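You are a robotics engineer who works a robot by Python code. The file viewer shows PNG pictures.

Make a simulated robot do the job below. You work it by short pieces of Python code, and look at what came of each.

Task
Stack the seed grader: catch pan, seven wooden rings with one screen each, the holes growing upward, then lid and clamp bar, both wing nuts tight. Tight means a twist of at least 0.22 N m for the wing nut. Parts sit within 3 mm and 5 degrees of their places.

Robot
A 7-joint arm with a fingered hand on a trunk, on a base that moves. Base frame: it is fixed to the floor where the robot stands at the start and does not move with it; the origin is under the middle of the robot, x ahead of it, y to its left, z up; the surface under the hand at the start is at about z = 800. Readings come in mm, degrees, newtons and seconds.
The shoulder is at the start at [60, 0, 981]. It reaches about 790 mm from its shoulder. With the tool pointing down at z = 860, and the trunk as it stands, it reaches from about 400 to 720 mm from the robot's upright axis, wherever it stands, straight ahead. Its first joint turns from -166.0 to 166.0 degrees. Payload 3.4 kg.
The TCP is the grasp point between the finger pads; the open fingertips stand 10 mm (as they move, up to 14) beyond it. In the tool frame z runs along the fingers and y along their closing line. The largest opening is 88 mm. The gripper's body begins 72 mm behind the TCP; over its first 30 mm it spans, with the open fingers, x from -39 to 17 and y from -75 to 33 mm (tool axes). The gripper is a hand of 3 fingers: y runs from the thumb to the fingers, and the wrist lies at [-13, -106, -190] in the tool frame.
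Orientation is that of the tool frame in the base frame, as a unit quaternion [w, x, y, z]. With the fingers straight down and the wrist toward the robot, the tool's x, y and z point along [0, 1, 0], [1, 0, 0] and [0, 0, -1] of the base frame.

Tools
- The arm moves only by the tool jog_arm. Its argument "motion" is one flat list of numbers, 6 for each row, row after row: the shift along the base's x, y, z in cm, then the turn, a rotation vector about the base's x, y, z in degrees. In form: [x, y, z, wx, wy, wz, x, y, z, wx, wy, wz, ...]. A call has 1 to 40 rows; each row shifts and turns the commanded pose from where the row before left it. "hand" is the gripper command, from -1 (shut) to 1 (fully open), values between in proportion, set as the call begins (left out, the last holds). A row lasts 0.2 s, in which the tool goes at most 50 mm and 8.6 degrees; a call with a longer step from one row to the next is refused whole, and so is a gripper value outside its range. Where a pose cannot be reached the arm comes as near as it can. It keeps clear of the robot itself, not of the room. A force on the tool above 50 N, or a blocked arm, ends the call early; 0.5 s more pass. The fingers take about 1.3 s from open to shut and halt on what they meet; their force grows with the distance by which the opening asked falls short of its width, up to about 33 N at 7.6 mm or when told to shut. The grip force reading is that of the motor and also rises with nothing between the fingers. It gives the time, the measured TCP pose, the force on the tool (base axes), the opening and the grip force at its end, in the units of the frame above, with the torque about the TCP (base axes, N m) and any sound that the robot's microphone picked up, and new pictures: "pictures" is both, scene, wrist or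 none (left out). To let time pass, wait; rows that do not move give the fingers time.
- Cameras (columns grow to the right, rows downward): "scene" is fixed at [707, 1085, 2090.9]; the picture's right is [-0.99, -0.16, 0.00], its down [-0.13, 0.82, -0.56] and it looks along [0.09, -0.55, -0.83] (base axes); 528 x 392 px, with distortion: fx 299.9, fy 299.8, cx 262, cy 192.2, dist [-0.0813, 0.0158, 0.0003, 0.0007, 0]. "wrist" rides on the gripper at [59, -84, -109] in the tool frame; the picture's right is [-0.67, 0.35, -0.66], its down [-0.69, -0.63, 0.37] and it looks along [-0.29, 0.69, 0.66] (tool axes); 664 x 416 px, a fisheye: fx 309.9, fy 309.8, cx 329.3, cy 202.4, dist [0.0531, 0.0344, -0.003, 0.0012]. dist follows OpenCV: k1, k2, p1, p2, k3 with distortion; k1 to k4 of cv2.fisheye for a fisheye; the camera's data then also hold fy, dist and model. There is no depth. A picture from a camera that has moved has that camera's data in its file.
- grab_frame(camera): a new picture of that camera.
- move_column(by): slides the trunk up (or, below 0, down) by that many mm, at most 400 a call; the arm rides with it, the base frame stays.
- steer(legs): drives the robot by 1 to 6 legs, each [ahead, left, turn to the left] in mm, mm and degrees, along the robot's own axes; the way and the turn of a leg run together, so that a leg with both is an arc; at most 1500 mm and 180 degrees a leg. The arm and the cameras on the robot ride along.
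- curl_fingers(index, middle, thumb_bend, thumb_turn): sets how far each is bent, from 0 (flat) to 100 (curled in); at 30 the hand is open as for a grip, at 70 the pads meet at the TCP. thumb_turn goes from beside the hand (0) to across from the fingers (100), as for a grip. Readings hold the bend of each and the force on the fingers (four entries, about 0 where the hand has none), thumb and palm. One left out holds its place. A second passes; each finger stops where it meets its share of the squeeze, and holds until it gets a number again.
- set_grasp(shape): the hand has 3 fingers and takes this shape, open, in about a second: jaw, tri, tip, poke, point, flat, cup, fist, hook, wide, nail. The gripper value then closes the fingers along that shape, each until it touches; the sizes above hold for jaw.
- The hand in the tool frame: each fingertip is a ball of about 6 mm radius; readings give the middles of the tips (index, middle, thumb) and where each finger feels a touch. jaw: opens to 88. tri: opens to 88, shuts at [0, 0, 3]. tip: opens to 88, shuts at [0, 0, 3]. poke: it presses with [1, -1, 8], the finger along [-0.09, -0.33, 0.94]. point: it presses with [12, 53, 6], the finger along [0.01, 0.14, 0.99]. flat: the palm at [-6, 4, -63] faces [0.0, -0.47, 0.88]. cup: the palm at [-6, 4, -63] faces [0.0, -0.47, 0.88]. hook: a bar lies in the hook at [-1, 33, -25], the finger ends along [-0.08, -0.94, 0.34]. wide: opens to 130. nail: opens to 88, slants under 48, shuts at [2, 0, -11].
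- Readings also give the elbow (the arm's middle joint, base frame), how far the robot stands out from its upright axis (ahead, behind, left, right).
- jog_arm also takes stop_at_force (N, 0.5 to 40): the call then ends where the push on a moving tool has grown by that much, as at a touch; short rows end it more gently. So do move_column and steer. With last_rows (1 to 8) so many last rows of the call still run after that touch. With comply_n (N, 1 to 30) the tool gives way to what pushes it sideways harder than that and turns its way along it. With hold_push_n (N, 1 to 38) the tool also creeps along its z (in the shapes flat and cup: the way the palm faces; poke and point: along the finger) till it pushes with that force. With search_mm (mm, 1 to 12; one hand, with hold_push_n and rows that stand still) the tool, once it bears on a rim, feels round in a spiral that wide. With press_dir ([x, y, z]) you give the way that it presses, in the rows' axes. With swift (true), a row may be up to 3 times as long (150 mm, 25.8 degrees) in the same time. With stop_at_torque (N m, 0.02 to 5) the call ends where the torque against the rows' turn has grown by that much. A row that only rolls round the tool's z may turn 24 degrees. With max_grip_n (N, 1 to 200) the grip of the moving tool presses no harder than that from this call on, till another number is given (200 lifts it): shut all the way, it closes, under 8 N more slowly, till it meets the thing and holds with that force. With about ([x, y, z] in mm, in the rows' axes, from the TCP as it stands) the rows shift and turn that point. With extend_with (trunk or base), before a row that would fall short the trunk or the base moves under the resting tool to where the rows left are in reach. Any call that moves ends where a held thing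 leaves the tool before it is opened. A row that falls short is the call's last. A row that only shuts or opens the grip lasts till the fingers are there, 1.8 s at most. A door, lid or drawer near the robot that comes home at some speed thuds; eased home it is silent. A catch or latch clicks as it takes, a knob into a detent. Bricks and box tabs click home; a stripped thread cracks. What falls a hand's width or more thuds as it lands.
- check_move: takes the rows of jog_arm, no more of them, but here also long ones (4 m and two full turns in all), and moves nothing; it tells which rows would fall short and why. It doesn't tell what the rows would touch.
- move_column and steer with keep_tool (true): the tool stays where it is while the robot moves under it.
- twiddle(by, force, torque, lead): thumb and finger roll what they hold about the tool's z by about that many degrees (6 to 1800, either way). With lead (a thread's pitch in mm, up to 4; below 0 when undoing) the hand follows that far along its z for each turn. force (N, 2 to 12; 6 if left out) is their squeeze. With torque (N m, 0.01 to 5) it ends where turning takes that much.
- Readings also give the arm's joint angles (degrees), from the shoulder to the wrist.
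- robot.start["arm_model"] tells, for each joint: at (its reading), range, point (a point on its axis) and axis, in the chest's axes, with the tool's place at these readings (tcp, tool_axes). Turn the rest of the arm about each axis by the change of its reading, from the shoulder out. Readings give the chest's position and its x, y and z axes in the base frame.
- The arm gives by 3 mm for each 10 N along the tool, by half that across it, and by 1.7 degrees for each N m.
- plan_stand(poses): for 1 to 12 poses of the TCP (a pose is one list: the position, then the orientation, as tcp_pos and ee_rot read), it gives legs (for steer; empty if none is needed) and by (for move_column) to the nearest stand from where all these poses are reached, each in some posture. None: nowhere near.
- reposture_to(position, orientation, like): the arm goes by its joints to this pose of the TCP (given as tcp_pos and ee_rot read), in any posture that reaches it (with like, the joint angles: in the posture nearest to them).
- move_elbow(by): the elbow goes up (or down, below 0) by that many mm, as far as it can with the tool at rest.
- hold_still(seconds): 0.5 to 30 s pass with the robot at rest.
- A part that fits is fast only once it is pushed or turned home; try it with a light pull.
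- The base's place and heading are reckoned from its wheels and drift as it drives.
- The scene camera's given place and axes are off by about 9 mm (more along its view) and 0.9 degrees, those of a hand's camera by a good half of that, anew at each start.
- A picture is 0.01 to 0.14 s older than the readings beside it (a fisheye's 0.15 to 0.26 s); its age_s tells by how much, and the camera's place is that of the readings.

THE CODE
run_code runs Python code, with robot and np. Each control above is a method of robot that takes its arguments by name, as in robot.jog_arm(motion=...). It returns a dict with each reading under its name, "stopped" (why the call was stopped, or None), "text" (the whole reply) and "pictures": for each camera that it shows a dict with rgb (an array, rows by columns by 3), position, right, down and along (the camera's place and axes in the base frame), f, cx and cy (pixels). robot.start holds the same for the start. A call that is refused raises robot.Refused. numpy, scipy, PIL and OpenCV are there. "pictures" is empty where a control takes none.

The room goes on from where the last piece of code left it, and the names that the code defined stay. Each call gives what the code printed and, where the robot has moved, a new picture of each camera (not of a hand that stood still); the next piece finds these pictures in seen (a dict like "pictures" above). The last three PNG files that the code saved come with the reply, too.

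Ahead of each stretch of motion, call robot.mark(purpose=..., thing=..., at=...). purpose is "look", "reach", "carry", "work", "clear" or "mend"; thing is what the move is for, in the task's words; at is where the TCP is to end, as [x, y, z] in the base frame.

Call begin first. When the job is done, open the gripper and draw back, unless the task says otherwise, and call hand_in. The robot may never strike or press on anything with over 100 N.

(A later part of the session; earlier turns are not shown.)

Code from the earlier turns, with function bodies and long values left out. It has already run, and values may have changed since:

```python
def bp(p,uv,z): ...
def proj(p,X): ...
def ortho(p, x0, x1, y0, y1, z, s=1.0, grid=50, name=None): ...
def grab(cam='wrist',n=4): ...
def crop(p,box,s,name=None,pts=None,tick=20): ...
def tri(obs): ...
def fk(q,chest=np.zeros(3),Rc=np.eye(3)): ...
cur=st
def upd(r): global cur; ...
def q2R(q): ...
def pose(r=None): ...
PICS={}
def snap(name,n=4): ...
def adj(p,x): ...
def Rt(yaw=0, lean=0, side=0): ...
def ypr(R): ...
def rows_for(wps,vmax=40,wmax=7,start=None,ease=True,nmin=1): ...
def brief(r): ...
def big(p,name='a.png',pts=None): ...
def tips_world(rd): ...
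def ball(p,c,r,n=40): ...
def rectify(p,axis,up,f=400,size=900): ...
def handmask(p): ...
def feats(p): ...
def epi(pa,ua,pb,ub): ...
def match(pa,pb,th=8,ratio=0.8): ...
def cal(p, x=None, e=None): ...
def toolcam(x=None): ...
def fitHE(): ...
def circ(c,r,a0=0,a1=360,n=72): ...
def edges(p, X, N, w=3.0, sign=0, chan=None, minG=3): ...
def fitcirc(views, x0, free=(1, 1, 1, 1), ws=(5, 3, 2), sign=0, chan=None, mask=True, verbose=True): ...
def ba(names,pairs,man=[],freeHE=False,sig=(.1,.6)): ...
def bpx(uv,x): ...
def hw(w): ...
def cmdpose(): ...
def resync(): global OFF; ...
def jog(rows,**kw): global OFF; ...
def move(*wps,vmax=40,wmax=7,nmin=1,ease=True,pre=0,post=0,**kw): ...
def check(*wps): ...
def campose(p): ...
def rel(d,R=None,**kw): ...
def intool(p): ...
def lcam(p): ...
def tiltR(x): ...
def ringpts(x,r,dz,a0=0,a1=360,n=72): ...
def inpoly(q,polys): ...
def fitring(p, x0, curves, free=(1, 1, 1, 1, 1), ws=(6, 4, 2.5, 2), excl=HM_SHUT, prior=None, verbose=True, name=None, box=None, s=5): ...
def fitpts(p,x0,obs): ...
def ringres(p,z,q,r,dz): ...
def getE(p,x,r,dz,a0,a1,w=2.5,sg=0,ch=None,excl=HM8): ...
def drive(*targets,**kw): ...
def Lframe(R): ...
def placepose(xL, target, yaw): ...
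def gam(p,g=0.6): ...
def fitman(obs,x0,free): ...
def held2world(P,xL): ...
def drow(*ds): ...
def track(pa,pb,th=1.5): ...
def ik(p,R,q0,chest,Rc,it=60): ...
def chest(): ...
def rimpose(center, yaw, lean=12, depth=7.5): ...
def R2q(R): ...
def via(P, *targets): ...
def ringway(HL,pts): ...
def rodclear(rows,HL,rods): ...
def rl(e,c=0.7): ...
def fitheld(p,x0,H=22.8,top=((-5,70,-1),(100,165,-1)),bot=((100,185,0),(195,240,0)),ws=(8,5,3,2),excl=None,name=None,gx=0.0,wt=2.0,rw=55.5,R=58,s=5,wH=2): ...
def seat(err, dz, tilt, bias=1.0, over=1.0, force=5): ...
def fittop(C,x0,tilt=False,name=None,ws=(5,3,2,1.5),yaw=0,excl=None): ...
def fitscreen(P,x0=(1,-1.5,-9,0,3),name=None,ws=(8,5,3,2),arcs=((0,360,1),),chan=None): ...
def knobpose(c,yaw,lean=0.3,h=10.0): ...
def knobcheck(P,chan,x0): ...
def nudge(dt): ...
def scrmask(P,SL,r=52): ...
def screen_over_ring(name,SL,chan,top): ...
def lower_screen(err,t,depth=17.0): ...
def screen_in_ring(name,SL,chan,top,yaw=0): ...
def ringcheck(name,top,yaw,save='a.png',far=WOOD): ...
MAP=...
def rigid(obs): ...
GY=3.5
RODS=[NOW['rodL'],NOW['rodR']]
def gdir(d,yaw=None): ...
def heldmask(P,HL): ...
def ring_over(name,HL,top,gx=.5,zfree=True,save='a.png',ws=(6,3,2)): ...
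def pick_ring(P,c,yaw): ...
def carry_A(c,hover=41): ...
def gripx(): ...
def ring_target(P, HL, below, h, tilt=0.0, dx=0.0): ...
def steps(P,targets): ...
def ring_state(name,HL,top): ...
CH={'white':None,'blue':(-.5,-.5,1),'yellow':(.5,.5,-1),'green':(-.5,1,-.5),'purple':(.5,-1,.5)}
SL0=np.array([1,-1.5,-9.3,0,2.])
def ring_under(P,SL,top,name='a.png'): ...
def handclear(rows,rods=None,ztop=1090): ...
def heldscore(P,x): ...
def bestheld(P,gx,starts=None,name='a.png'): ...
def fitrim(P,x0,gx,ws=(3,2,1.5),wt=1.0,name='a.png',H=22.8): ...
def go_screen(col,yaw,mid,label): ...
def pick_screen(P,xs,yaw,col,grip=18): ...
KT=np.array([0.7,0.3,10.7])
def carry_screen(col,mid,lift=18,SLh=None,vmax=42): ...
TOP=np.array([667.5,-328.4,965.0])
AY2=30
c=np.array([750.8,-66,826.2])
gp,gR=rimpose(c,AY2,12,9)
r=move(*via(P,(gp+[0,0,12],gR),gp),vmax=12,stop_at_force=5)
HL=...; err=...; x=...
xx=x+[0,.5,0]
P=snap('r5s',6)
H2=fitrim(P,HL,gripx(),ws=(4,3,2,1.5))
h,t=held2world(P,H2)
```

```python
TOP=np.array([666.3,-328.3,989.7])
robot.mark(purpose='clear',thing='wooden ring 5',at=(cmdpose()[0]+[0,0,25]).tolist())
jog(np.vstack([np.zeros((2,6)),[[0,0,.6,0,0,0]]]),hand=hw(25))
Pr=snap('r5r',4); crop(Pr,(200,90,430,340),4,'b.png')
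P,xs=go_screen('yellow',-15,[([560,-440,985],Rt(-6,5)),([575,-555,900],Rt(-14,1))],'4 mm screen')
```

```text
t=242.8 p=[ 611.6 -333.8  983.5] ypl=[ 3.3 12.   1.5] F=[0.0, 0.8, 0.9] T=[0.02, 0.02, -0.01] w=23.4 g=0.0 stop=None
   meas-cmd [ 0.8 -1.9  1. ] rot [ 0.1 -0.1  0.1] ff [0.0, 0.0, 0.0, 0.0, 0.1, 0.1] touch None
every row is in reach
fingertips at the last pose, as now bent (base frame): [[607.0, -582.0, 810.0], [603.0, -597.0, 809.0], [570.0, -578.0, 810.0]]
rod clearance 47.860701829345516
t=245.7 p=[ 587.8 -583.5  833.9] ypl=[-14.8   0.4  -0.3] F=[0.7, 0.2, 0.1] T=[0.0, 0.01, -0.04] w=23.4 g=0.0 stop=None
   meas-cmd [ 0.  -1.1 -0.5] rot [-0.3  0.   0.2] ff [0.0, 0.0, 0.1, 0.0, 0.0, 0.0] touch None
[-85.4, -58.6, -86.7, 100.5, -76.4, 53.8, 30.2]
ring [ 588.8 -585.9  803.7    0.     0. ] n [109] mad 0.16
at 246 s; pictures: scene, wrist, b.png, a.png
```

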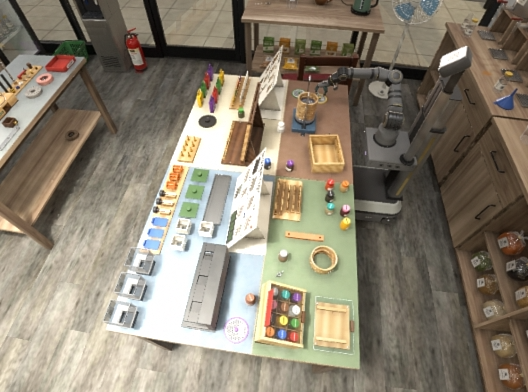

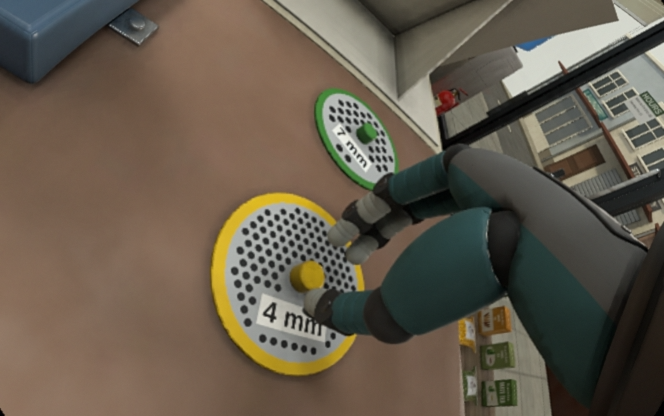

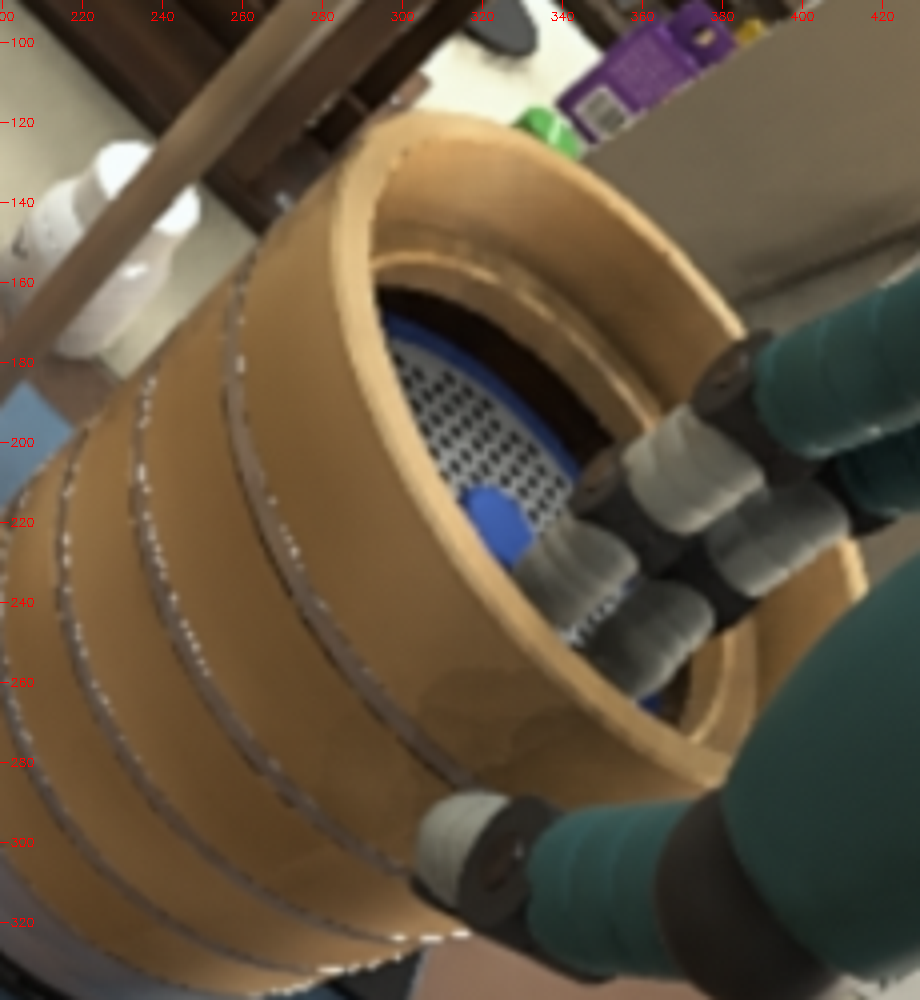

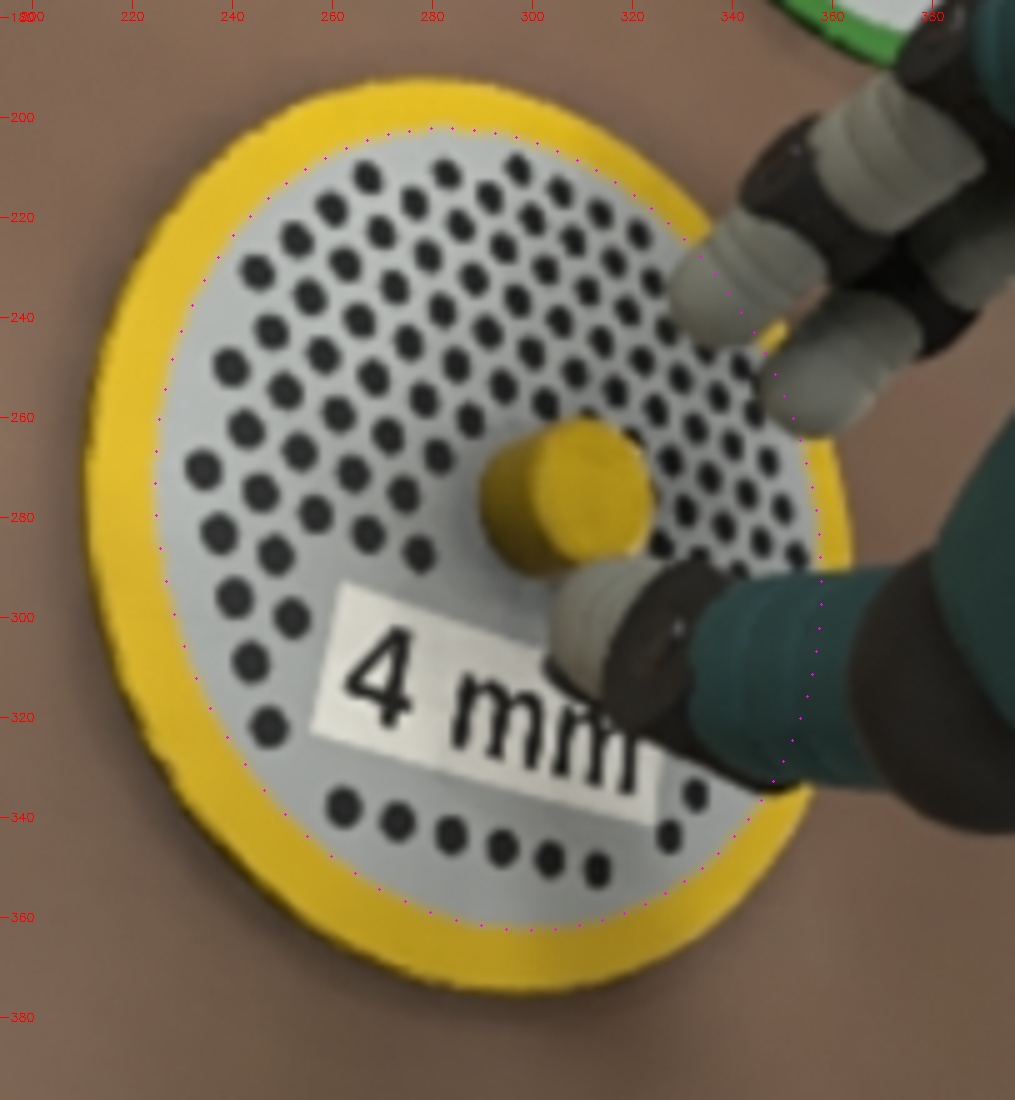

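```python
def pick_screen(P,xs,yaw,col,grip=12):
    R=Rt(yaw,0.3); gp=np.array(xs[:3])-R@(KT+[0,0,.1])
    move(*via(P,(gp+[0,0,8],R),gp),vmax=14)
    Q=snap('k_'+col,6); x,k=knobcheck(Q,CH[col],xs); d=k-KT
    if -1.1<d[0]<1.5 and abs(d[1])<2.5 and -0.9<d[2]<0.9 and cur['contact_force'][2]<3:
        jog([[0]*6]*3,hand=-1,max_grip_n=grip); ff=cur['finger forces']; print(cur['fingertips'])
        Q=snap('g_'+col,6); SL=fitscreen(Q,(0,0,-10.5,0,1),chan=CH[col],ws=(5,3,2)); return SL
    print('off',d)
SL=pick_screen(P,xs,-15,'yellow')
```

```text
t=246.7 p=[ 590.4 -586.1  815. ] ypl=[-14.8   0.4  -0.3] F=[0.1, -0.1, -0.2] T=[0.01, 0.01, -0.01] w=23.4 g=0.1 stop=None
   meas-cmd [ 2. -1. -0.] rot [-0.3  0.   0.2] ff [0.1, 0.0, 0.0, 0.1, 0.0, 0.0] touch None
screen [ 589.  -586.3  804.1] in tool [ 0.8 -0.2 12.6] [[5.5, 17.8, 2.7], [-10.5, 17.8, 4.6], [0.2, -19.2, 2.7]]
off [ 0.1 -0.5  1.9]
at 247 s; pictures: scene, wrist
```

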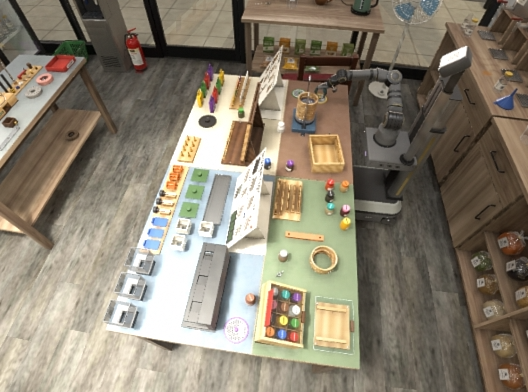

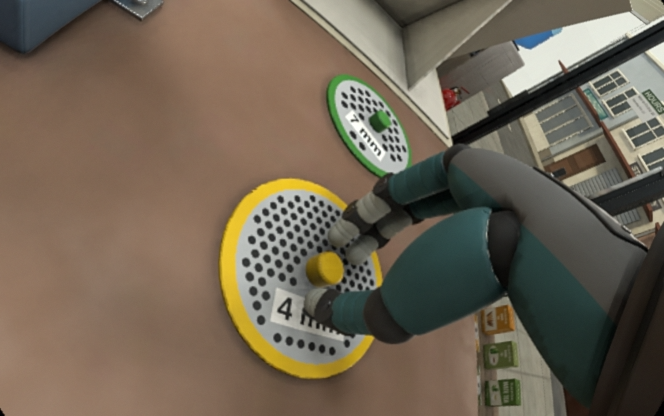

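```python
upd(robot.hold_still(seconds=0.5))
Q=snap('k_yellow',6); x,k=knobcheck(Q,CH['yellow'],xs); d=k-KT; print(d)
dz=max(0,d[2]+.1)
jog([[0,0,-dz/10,0,0,0]]+[[0]*6]*5,hand=-1,max_grip_n=12); print(cur['fingertips'])
Q=snap('g_yellow',6); SL=fitscreen(Q,(0,0,-10.5,0,1),chan=CH['yellow'],ws=(5,3,2)); crop(Q,(290,200,400,330),7,'b.png');
```

```text
screen [ 588.9 -586.2  805. ] in tool [ 0.8 -0.4 11.7] [[5.5, 17.8, 2.7], [-10.5, 17.8, 4.6], [0.2, -19.2, 2.7]]
[ 0.1 -0.7  1. ]
t=249.1 p=[ 587.9 -584.5  815.6] ypl=[-14.8   0.5  -0.3] F=[-0.3, 0.4, 0.6] T=[0.03, -0.01, -0.03] w=4.3 g=8.3 stop=None
   meas-cmd [-0.5  0.6  1.6] rot [-0.3 -0.1  0.2] ff [8.2, 2.2, 0.0, 0.0, 9.6, 0.0] touch [[3.9, 6.5, 4.3], [-6.9, 3.7, 3.6], [-0.3, -7.7, 2.8]]
[[5.2, 10.7, 4.0], [-9.0, 6.4, 3.8], [-0.7, -12.2, 3.1]]
ring [ -0.3   1.1 -10.6  -0.3   0.5] n [101] mad 0.13
at 249 s; pictures: scene, wrist, b.png
```

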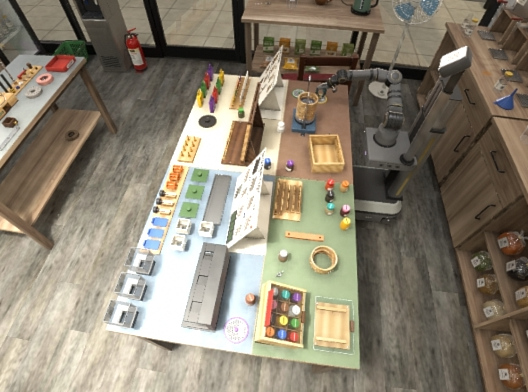

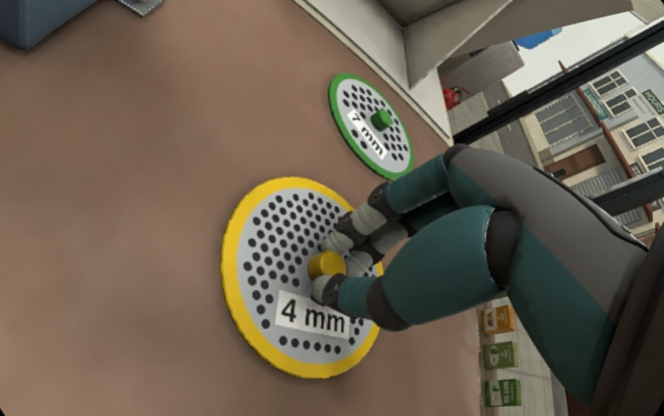

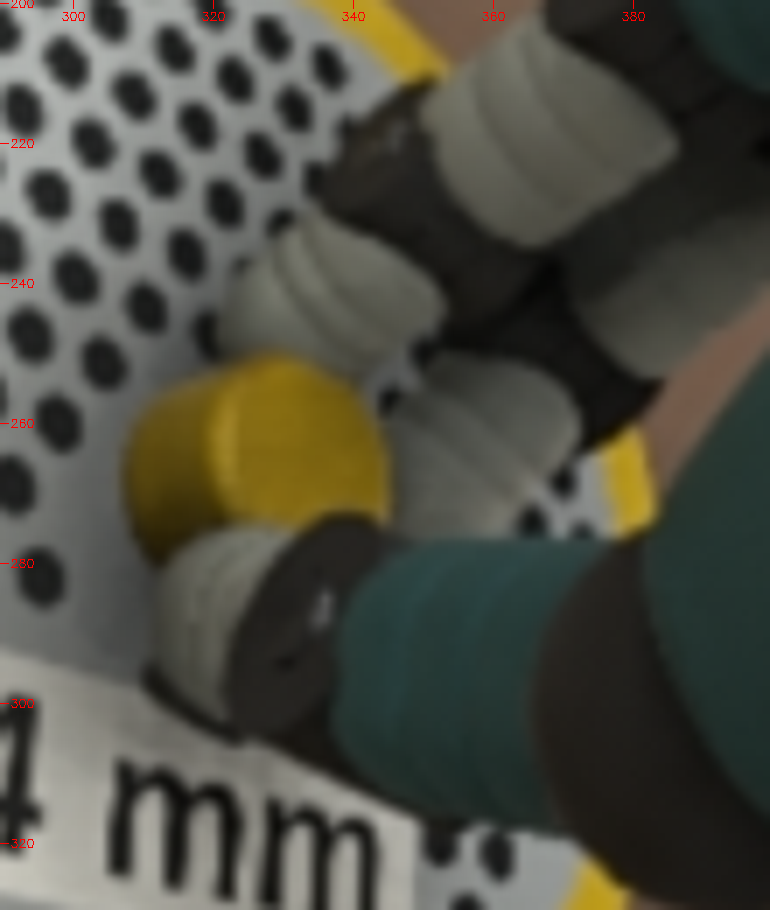

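```python
def carry_screen(col,mid,lift=15,SLh=None,vmax=42):
    SLh=SL0 if SLh is None else SLh
    p,R=cmdpose(); zt=TOP[2]
    G=lambda a,l,z:np.r_[TOP[:2],0]+gdir([a,l,z])
    wp=([(p+[0,0,lift],R)] if lift else [])+[placepose(SLh,q,y) for q,y in mid+[(G(-115,-35,zt+20),0),(G(-70,0,zt+30),GY),(G(-8,0,zt+22),GY),(G(0,0,zt+11),GY)]]
    rows=rows_for(wp,vmax,start=cmdpose()); cl=rodclear(rows,SLh,RODS)+8; print(len(rows),cl,handclear(rows))
    r=check(*wp)
    if 'every row' in r['text'] and cl>10:
        r=jog(np.vstack([rows,np.zeros((1,6))])); print(cur['joint angles'],cur['fingertips']); return not r['stopped']
robot.mark(purpose='carry',thing='4 mm screen',at=[667,-328,983])
ok=carry_screen('yellow',[([565,-525,920],-10)],SLh=np.array([-.5,.8,-10.6,-1,1]))
if ok:
    P=snap('y_over',6); SL=fitscreen(P,SL,chan=CH['yellow'],ws=(6,3,2)); err,t,x=ring_under(P,SL,TOP)
```

```text
12 19.919212224403097 29.845828591573287
every row is in reach
fingertips at the last pose, as now bent (base frame): [[677.0, -323.0, 1007.0], [673.0, -338.0, 1008.0], [655.0, -331.0, 1008.0]]
t=252.2 p=[ 667.4 -328.3 1012.9] ypl=[3.7 0.9 1. ] F=[-0.8, -0.1, -1.0] T=[0.0, 0.01, 0.01] w=4.4 g=12.1 stop=None
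   meas-cmd [1.1 0.5 2.4] rot [0.  0.1 0.2] ff [10.8, 3.0, 0.0, 0.0, 11.8, 0.0] touch [[3.4, 7.9, 4.2], [-5.8, 4.4, 3.3], [0.0, -6.9, 3.7]]
[-135.2, -42.4, -91.7, 61.3, -59.4, 74.2, 23.0] [[5.2, 10.7, 4.0], [-10.1, 6.0, 2.6], [0.2, -11.1, 2.1]]
ring [ -0.1   0.4 -10.6  -1.7   2.3] n [101] mad 0.11
ring [ 666.5 -328.9  990.1    0.     0. ] n [8, 54] mad 0.17
held [ 668.6 -327.7 1002.5] [-0.6  1.3] ring [ 666.5 -328.9  990.1] err [ -2.1  -1.2 -12.4]
at 252 s; pictures: scene, wrist, a.png
```

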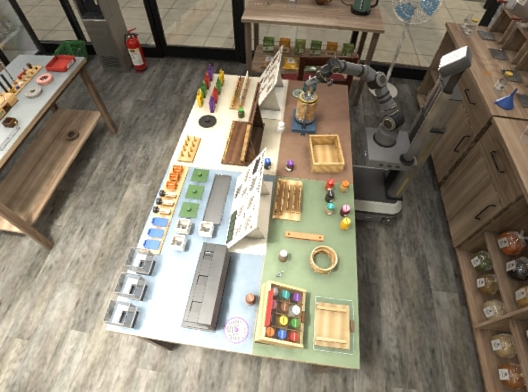

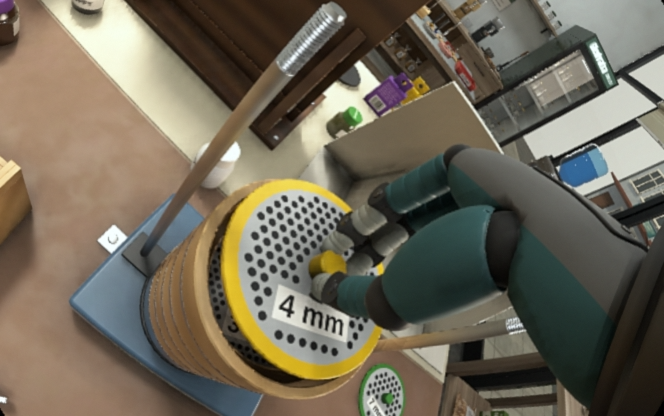

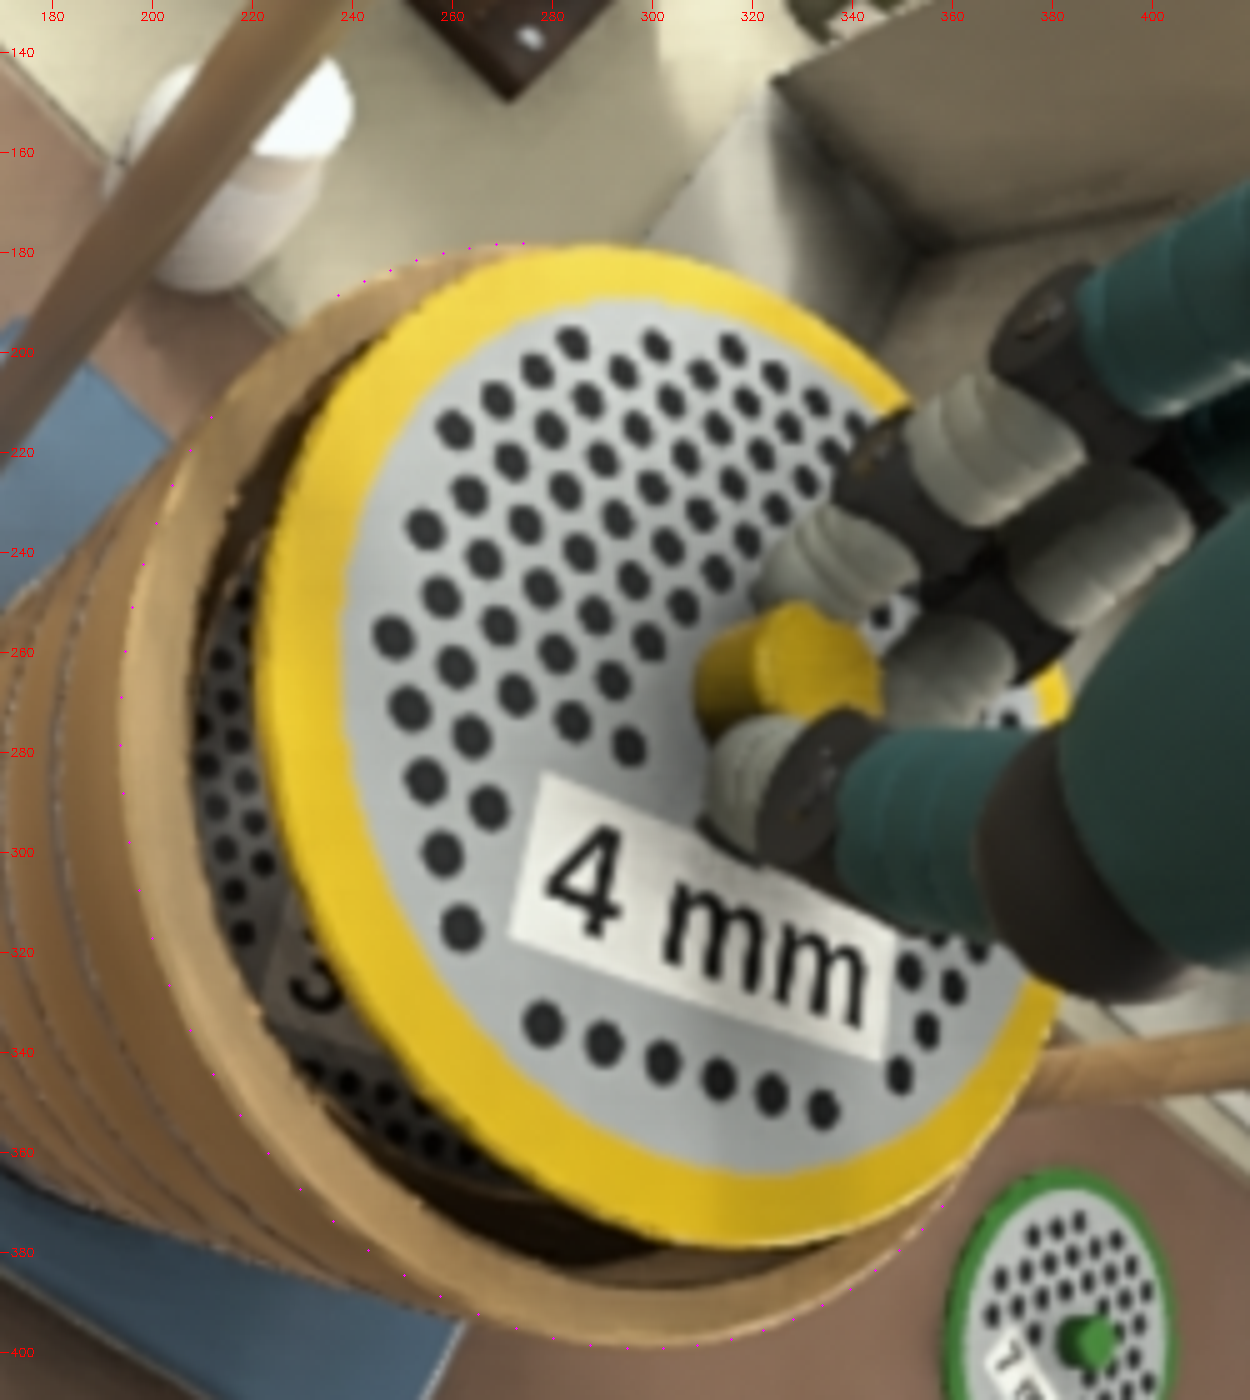

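```python
lower_screen(err,t)
SL,err,t,x=screen_in_ring('y_in',SL,CH['yellow'],x)
```

```text
t=254.8 p=[ 663.2 -330.6  983.2] ypl=[3.8 2.4 1.8] F=[0.5, -0.5, 1.1] T=[-0.03, 0.0, 0.02] w=4.9 g=10.6 stop=stopped in row 9: the force on the tool changed by as much as was asked; the commanded pose now lies on the row's line, as far along as the tool got
   meas-cmd [-1.  -0.6  4.1] rot [ 0.2 -0.   0.3] ff [10.4, 2.3, 0.0, 0.1, 11.1, 0.1] touch [[4.2, 8.3, 4.4], [-5.9, 3.8, 3.3], [0.1, -6.7, 2.8]]
time_s: 254.8
tcp_pos: [663.2, -330.6, 983.2]
ee_rot: [0.003, 0.683, 0.73, 0.026]
contact_force: [0.5, -0.5, 1.1]
torque: [-0.03, 0.0, 0.02]
grip_width: 4.9
grasp_force: 10.6
shape: wide
bend: [65.0, 69.0, 66.0, 100.0]
finger forces: [10.4, 2.3, 0.0, 0.1, 11.1, 0.1]
fingertips: [[5.2, 10.7, 4.0], [-10.1, 6.0, 2.6], [-1.8, -11.2, 2.3]]
touch: [[4.2, 8.3, 4.4], [-5.9, 3.8, 3.3], [0.1, -6.7, 2.8]]
joint angles: [-127.2, -43.5, -88.4, 72.7, -60.8, 67.3, 27.4]
elbow: [282.0, -478.8, 1070.7]
joints allow a turn about the tool's z of: [60.0, -60.0]
trunk travel left (down, up): [-355.0, 235.0]
robot x, y, heading: [81.9, -374.8, 3.3]
stands out: [625.0, 269.0, 278.0, 268.0]
chest position: [81.3, -369.1, 882.6]
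chest axes: [[0.9985, 0.0542, 0.0002], [-0.0542, 0.9985, -0.0003], [-0.0002, 0.0003, 1.0]]
stopped in row 9: the force on the tool changed by as much as was asked; the commanded pose now lies on the row's line, as far along as the tool got
ring [ -0.    0.4 -10.2  -2.    2.5] n [37, 17] mad 0.08
ring [ 665.4 -328.7  989.6    0.     0. ] n [20, 36, 22] mad 0.28
held [ 664.9 -330.3  972.7] [-0.2  0.1] ring [ 665.4 -328.7  989.6] err [ 0.5  1.6 16.9]
at 255 s; pictures: scene, wrist, a.png
```

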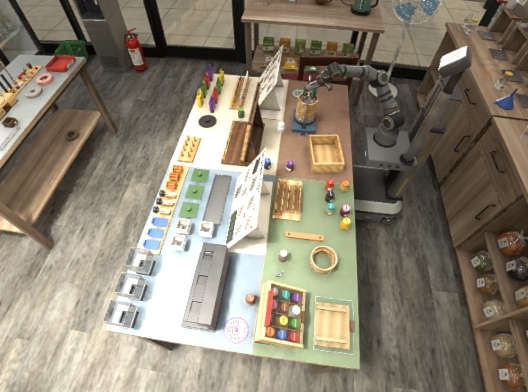

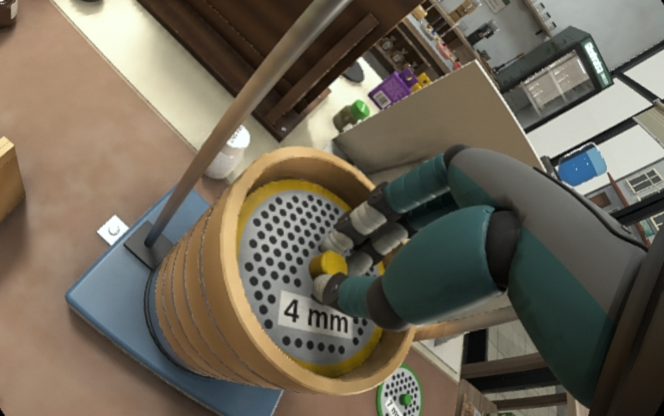

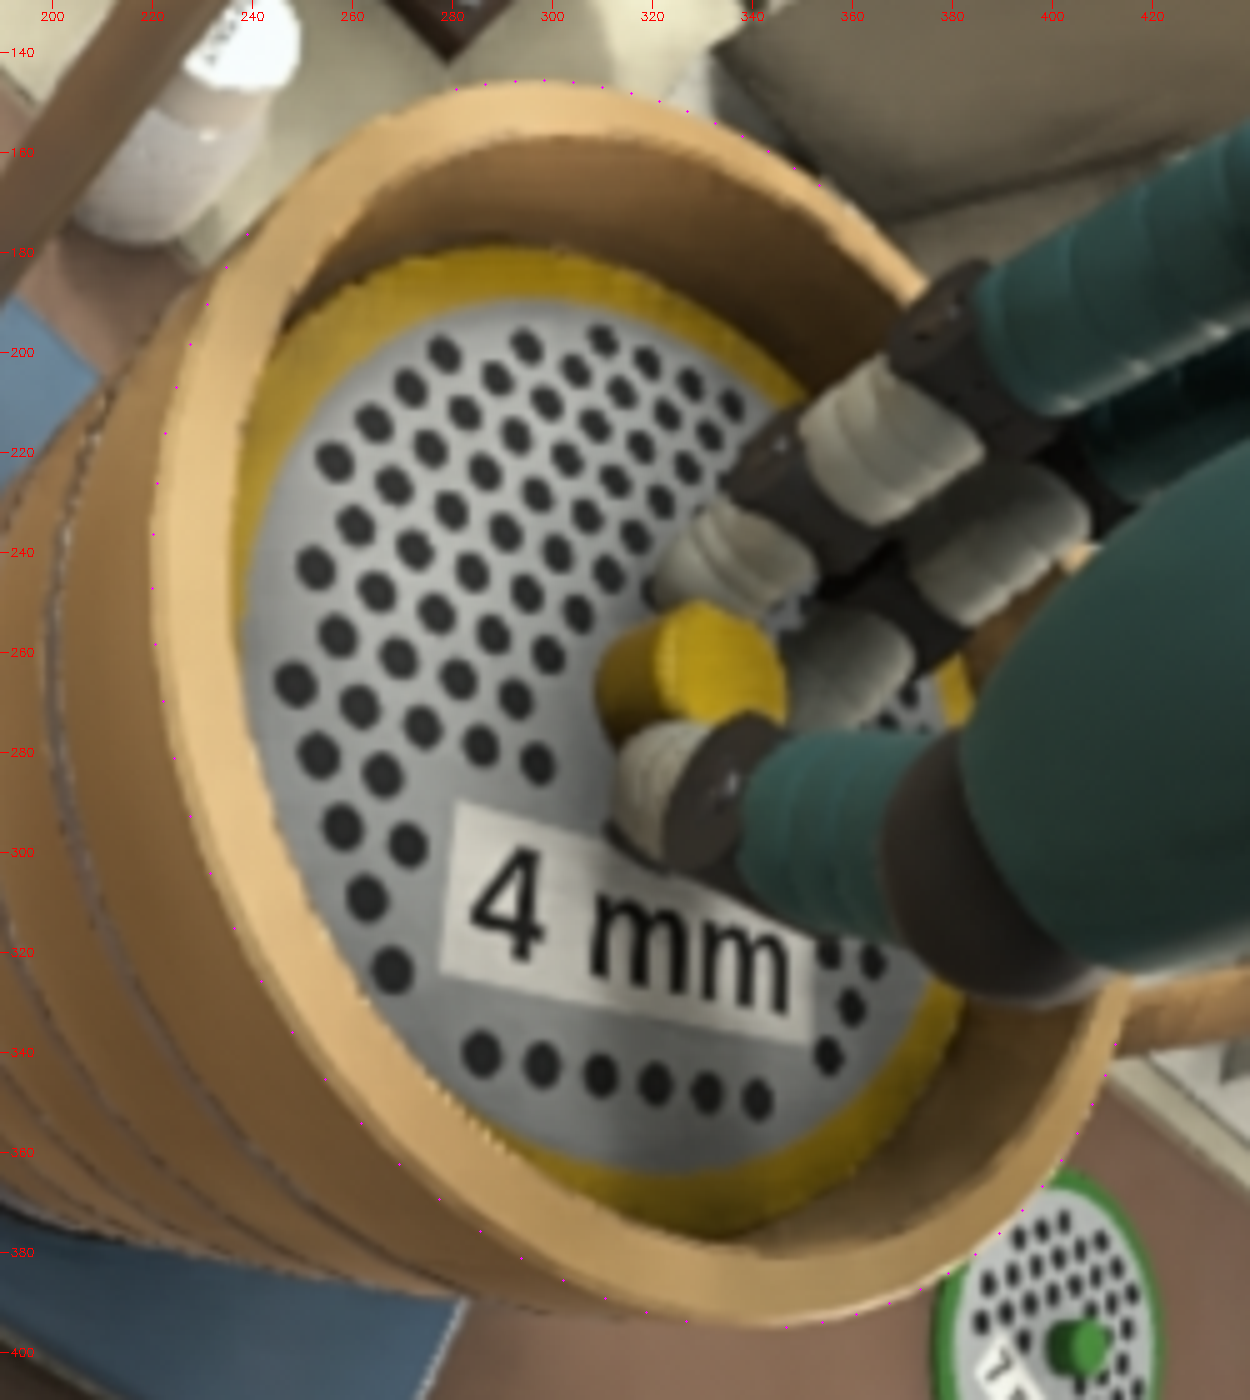

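```python
TOP=np.array([666.,-328.7,989.7])
for k,v in PICS.items():
    rd=v.get('rd',{}); print(k,rd.get('time_s'),rd.get('tcp_pos'),rd.get('robot x, y, heading'))
print(MAP)
S=grab('scene',6); crop(S,(200,230,380,380),7,'b.png');
```

```text
W0 0.0 [453.4, 106.3, 1266.1] [2.1, 1.3, -0.1]
p1 3.7 [567.3, 718.0, 1265.2] [115.7, 602.9, 0.8]
p2 7.4 [783.3, 649.1, 977.1] [115.7, 602.8, 0.8]
p3 9.8 [839.0, 661.0, 876.3] [115.7, 602.8, 0.8]
p4 11.5 [828.1, 662.2, 811.6] [115.7, 602.8, 0.8]
p5 14.8 [826.8, 662.6, 838.1] [115.7, 602.8, 0.8]
p6 16.2 [836.6, 665.0, 818.3] [115.8, 602.8, 0.8]
p7 17.9 [791.7, 645.6, 848.4] [115.7, 602.8, 0.8]
p8 22.4 [789.2, 649.6, 856.2] [115.7, 602.8, 0.8]
p9 26.1 [516.2, 602.8, 1029.7] [115.7, 602.8, 0.8]
p10 31.2 [536.9, -356.4, 1030.0] [137.0, -369.4, 2.9]
p11 33.1 [574.3, -359.6, 933.8] [137.1, -369.2, 2.9]
p12 34.8 [605.4, -356.7, 865.8] [137.1, -369.2, 2.9]
p13 36.4 [609.2, -352.3, 857.5] [137.1, -369.2, 2.9]
p14 37.5 [605.0, -350.4, 857.4] [137.1, -369.2, 2.9]
p15 42.0 [588.6, -354.1, 925.6] [137.1, -369.2, 2.9]
p16 44.8 [490.6, -659.4, 1019.7] [137.1, -369.2, 2.9]
p17 49.4 [685.4, -112.5, 938.2] [137.1, -369.2, 2.9]
p18 55.2 [687.2, -113.0, 941.8] [137.1, -369.2, 2.9]
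p19 59.3 [690.0, -109.5, 934.9] [137.1, -369.2, 2.9]
p20 63.0 [604.7, -353.9, 902.1] [137.1, -369.2, 2.9]
p21 65.2 [601.4, -346.6, 887.7] [137.1, -369.2, 2.9]
p22 66.2 [601.2, -346.0, 887.0] [137.1, -369.2, 2.9]
p23 70.0 [593.9, -349.3, 938.2] [137.1, -369.2, 2.9]
p24 73.3 [573.4, -728.7, 849.3] [137.1, -369.2, 2.9]
p25 77.8 [579.1, -724.7, 852.7] [137.1, -369.2, 2.9]
p26 81.6 [660.4, -348.7, 916.0] [137.1, -369.2, 2.9]
p27 83.9 [654.8, -348.8, 887.1] [137.1, -369.2, 2.9]
p28 88.3 [552.7, -349.2, 1024.9] [137.1, -369.2, 2.9]
p29 95.2 [467.4, 1011.5, 1024.6] [50.7, 1010.8, -0.3]
p30 97.7 [438.5, 1039.1, 1024.3] [50.7, 1010.6, -0.3]
p31 105.7 [1154.8, 988.6, 1023.8] [1117.5, 1376.0, -88.8]
p32 108.9 [1121.7, 911.5, 849.6] [1117.3, 1376.0, -88.8]
p33 113.9 [1123.0, 948.9, 1024.2] [1117.3, 1376.0, -88.8]
p34 118.3 [1131.1, 908.0, 815.2] [1117.3, 1376.0, -88.8]
p35 119.7 [1125.5, 904.5, 815.5] [1117.3, 1376.0, -88.8]
p36 123.9 [1120.1, 947.9, 1025.0] [1117.3, 1376.0, -88.8]
p37 134.5 [439.7, 572.3, 1024.3] [14.0, 549.2, 3.8]
p38 136.2 [495.0, 577.6, 898.2] [14.0, 549.4, 3.8]
p39 138.8 [496.0, 584.2, 869.1] [14.0, 549.4, 3.8]
p40 143.1 [440.0, 572.9, 896.2] [14.0, 549.4, 3.8]
p41 147.7 [417.7, 574.4, 1001.0] [14.0, 549.4, 3.8]
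p42 152.5 [488.5, -351.4, 1000.9] [81.9, -375.0, 3.3]
p43 154.3 [613.2, -325.7, 925.4] [81.9, -374.8, 3.3]
p44 155.1 [611.1, -326.4, 916.7] [81.9, -374.8, 3.3]
p45 156.5 [610.0, -328.1, 907.8] [81.9, -374.8, 3.3]
p46 159.4 [597.0, -328.7, 963.4] [81.9, -374.8, 3.3]
p47 161.7 [695.8, -85.7, 896.3] [81.9, -374.8, 3.3]
p48 169.4 [610.9, -326.3, 952.0] [81.9, -374.8, 3.3]
p49 170.3 [613.2, -325.7, 943.2] [81.9, -374.8, 3.3]
p50 172.0 [613.4, -324.4, 933.2] [81.9, -374.8, 3.3]
s_white 175.6 [512.4, -462.8, 834.2] [81.9, -374.8, 3.3]
k_white 176.7 [515.6, -457.5, 815.3] [81.9, -374.8, 3.3]
k2 179.0 [512.4, -459.7, 813.4] [81.9, -374.8, 3.3]
w_over 181.6 [663.9, -326.3, 962.6] [81.9, -374.8, 3.3]
w_in 184.1 [669.5, -328.3, 934.3] [81.9, -374.8, 3.3]
A4 189.6 [698.8, -88.2, 871.4] [81.9, -374.8, 3.3]
r4o 197.0 [612.8, -329.3, 976.7] [81.9, -374.8, 3.3]
r4p 197.9 [615.1, -335.3, 967.4] [81.9, -374.8, 3.3]
r4s 199.4 [612.4, -332.0, 960.0] [81.9, -374.8, 3.3]
r4t 200.5 [612.9, -328.5, 960.2] [81.9, -374.8, 3.3]
r4r 202.6 [613.1, -328.8, 963.1] [81.9, -374.8, 3.3]
s_blue 206.0 [479.6, -716.5, 838.0] [81.9, -374.8, 3.3]
k_blue 207.2 [475.8, -715.7, 812.8] [81.9, -374.8, 3.3]
g_blue 209.4 [474.1, -715.6, 814.1] [81.9, -374.8, 3.3]
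b_over 222.2 [674.0, -328.3, 984.6] [81.9, -374.8, 3.3]
b_drop 211.1 [493.2, -588.4, 908.6] [81.9, -374.8, 3.3]
s_blue2 213.0 [461.8, -627.4, 834.5] [81.9, -374.8, 3.3]
k_blue2 214.1 [464.2, -627.6, 814.5] [81.9, -374.8, 3.3]
g_blue2 215.7 [464.3, -627.7, 814.9] [81.9, -374.8, 3.3]
g_blue3 217.0 [461.3, -627.2, 830.5] [81.9, -374.8, 3.3]
g_blue4 219.0 [461.6, -627.4, 830.7] [81.9, -374.8, 3.3]
b_in 224.8 [664.1, -327.2, 959.2] [81.9, -374.8, 3.3]
b_in2 225.4 [665.1, -326.7, 959.7] [81.9, -374.8, 3.3]
A5 230.5 [703.3, -95.5, 851.6] [81.9, -374.8, 3.3]
r5o 237.5 [610.5, -329.3, 1001.7] [81.9, -374.8, 3.3]
r5p 238.5 [610.5, -334.3, 987.8] [81.9, -374.8, 3.3]
r5s 239.9 [610.7, -332.0, 978.8] [81.9, -374.8, 3.3]
r5r 242.8 [611.6, -333.8, 983.5] [81.9, -374.8, 3.3]
s_yellow 245.7 [587.8, -583.5, 833.9] [81.9, -374.8, 3.3]
k_yellow 247.2 [590.5, -586.1, 815.1] [81.9, -374.8, 3.3]
g_yellow 249.1 [587.9, -584.5, 815.6] [81.9, -374.8, 3.3]
y_over 252.2 [667.4, -328.3, 1012.9] [81.9, -374.8, 3.3]
y_in 254.8 [663.2, -330.6, 983.2] [81.9, -374.8, 3.3]
{'G': array([ 659.2, -350.5]), 'A': array([751., -92.]), 'white': array([ 499.5, -481.1]), 'yellow': array([ 572.7, -606.2]), 'blue': array([ 457.3, -736.5]), 'green': array([ 712. , -634.5]), 'nut': array([ 488.1, -256.1]), 'rodL': array([ 656.9, -275. ]), 'rodR': array([ 661.5, -426. ])}
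at 255 s; pictures: b.png
```

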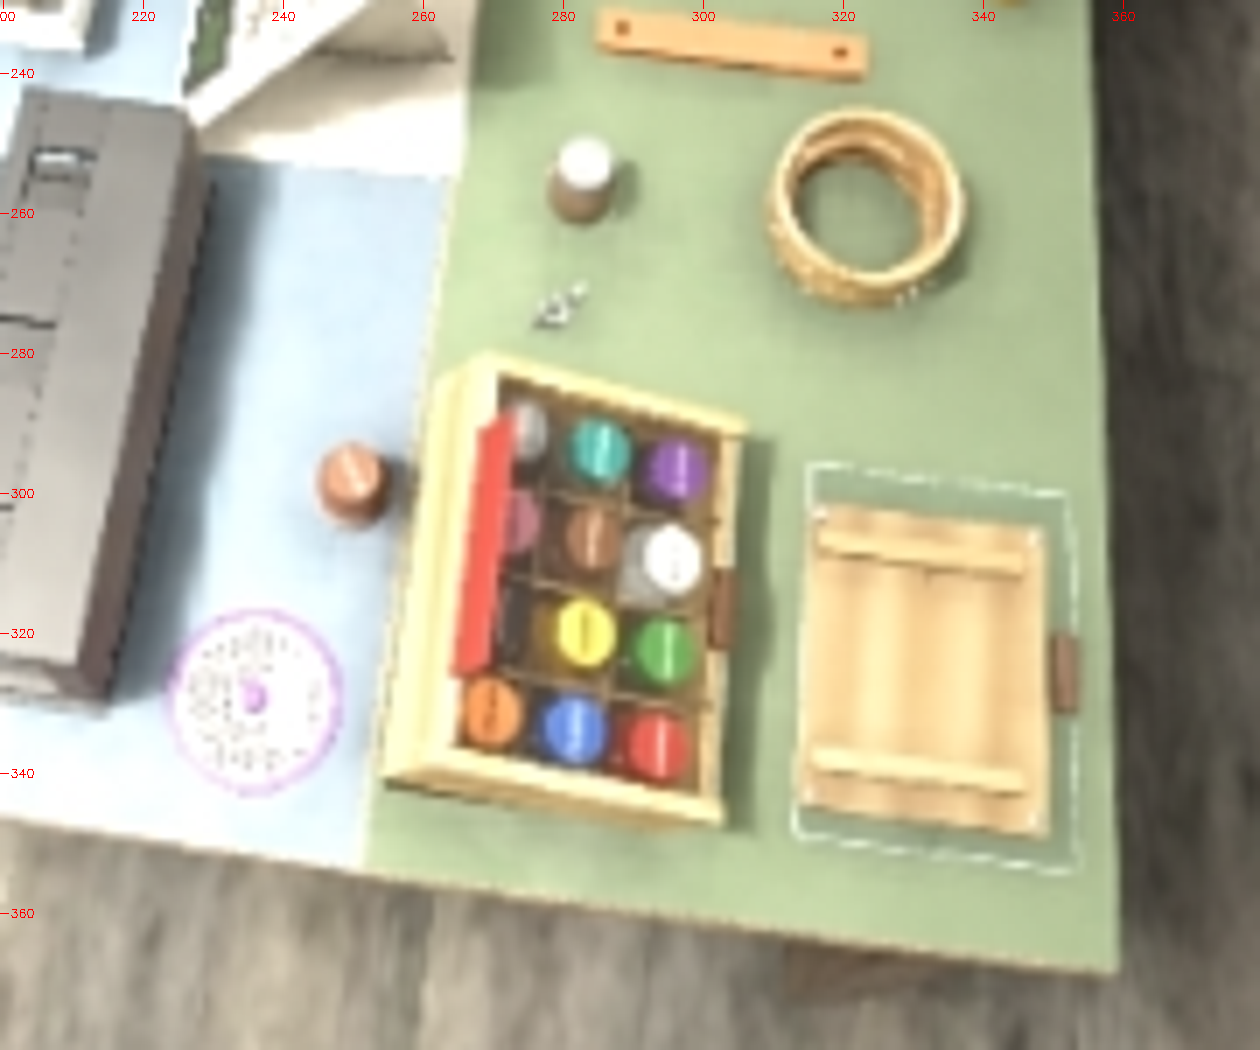

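```python
big(PICS['p30'],'a.png'); big(PICS['p31'],'b.png'); big(PICS['p29'],'c.png')
```

```text
at 255 s; pictures: a.png, b.png, c.png
```

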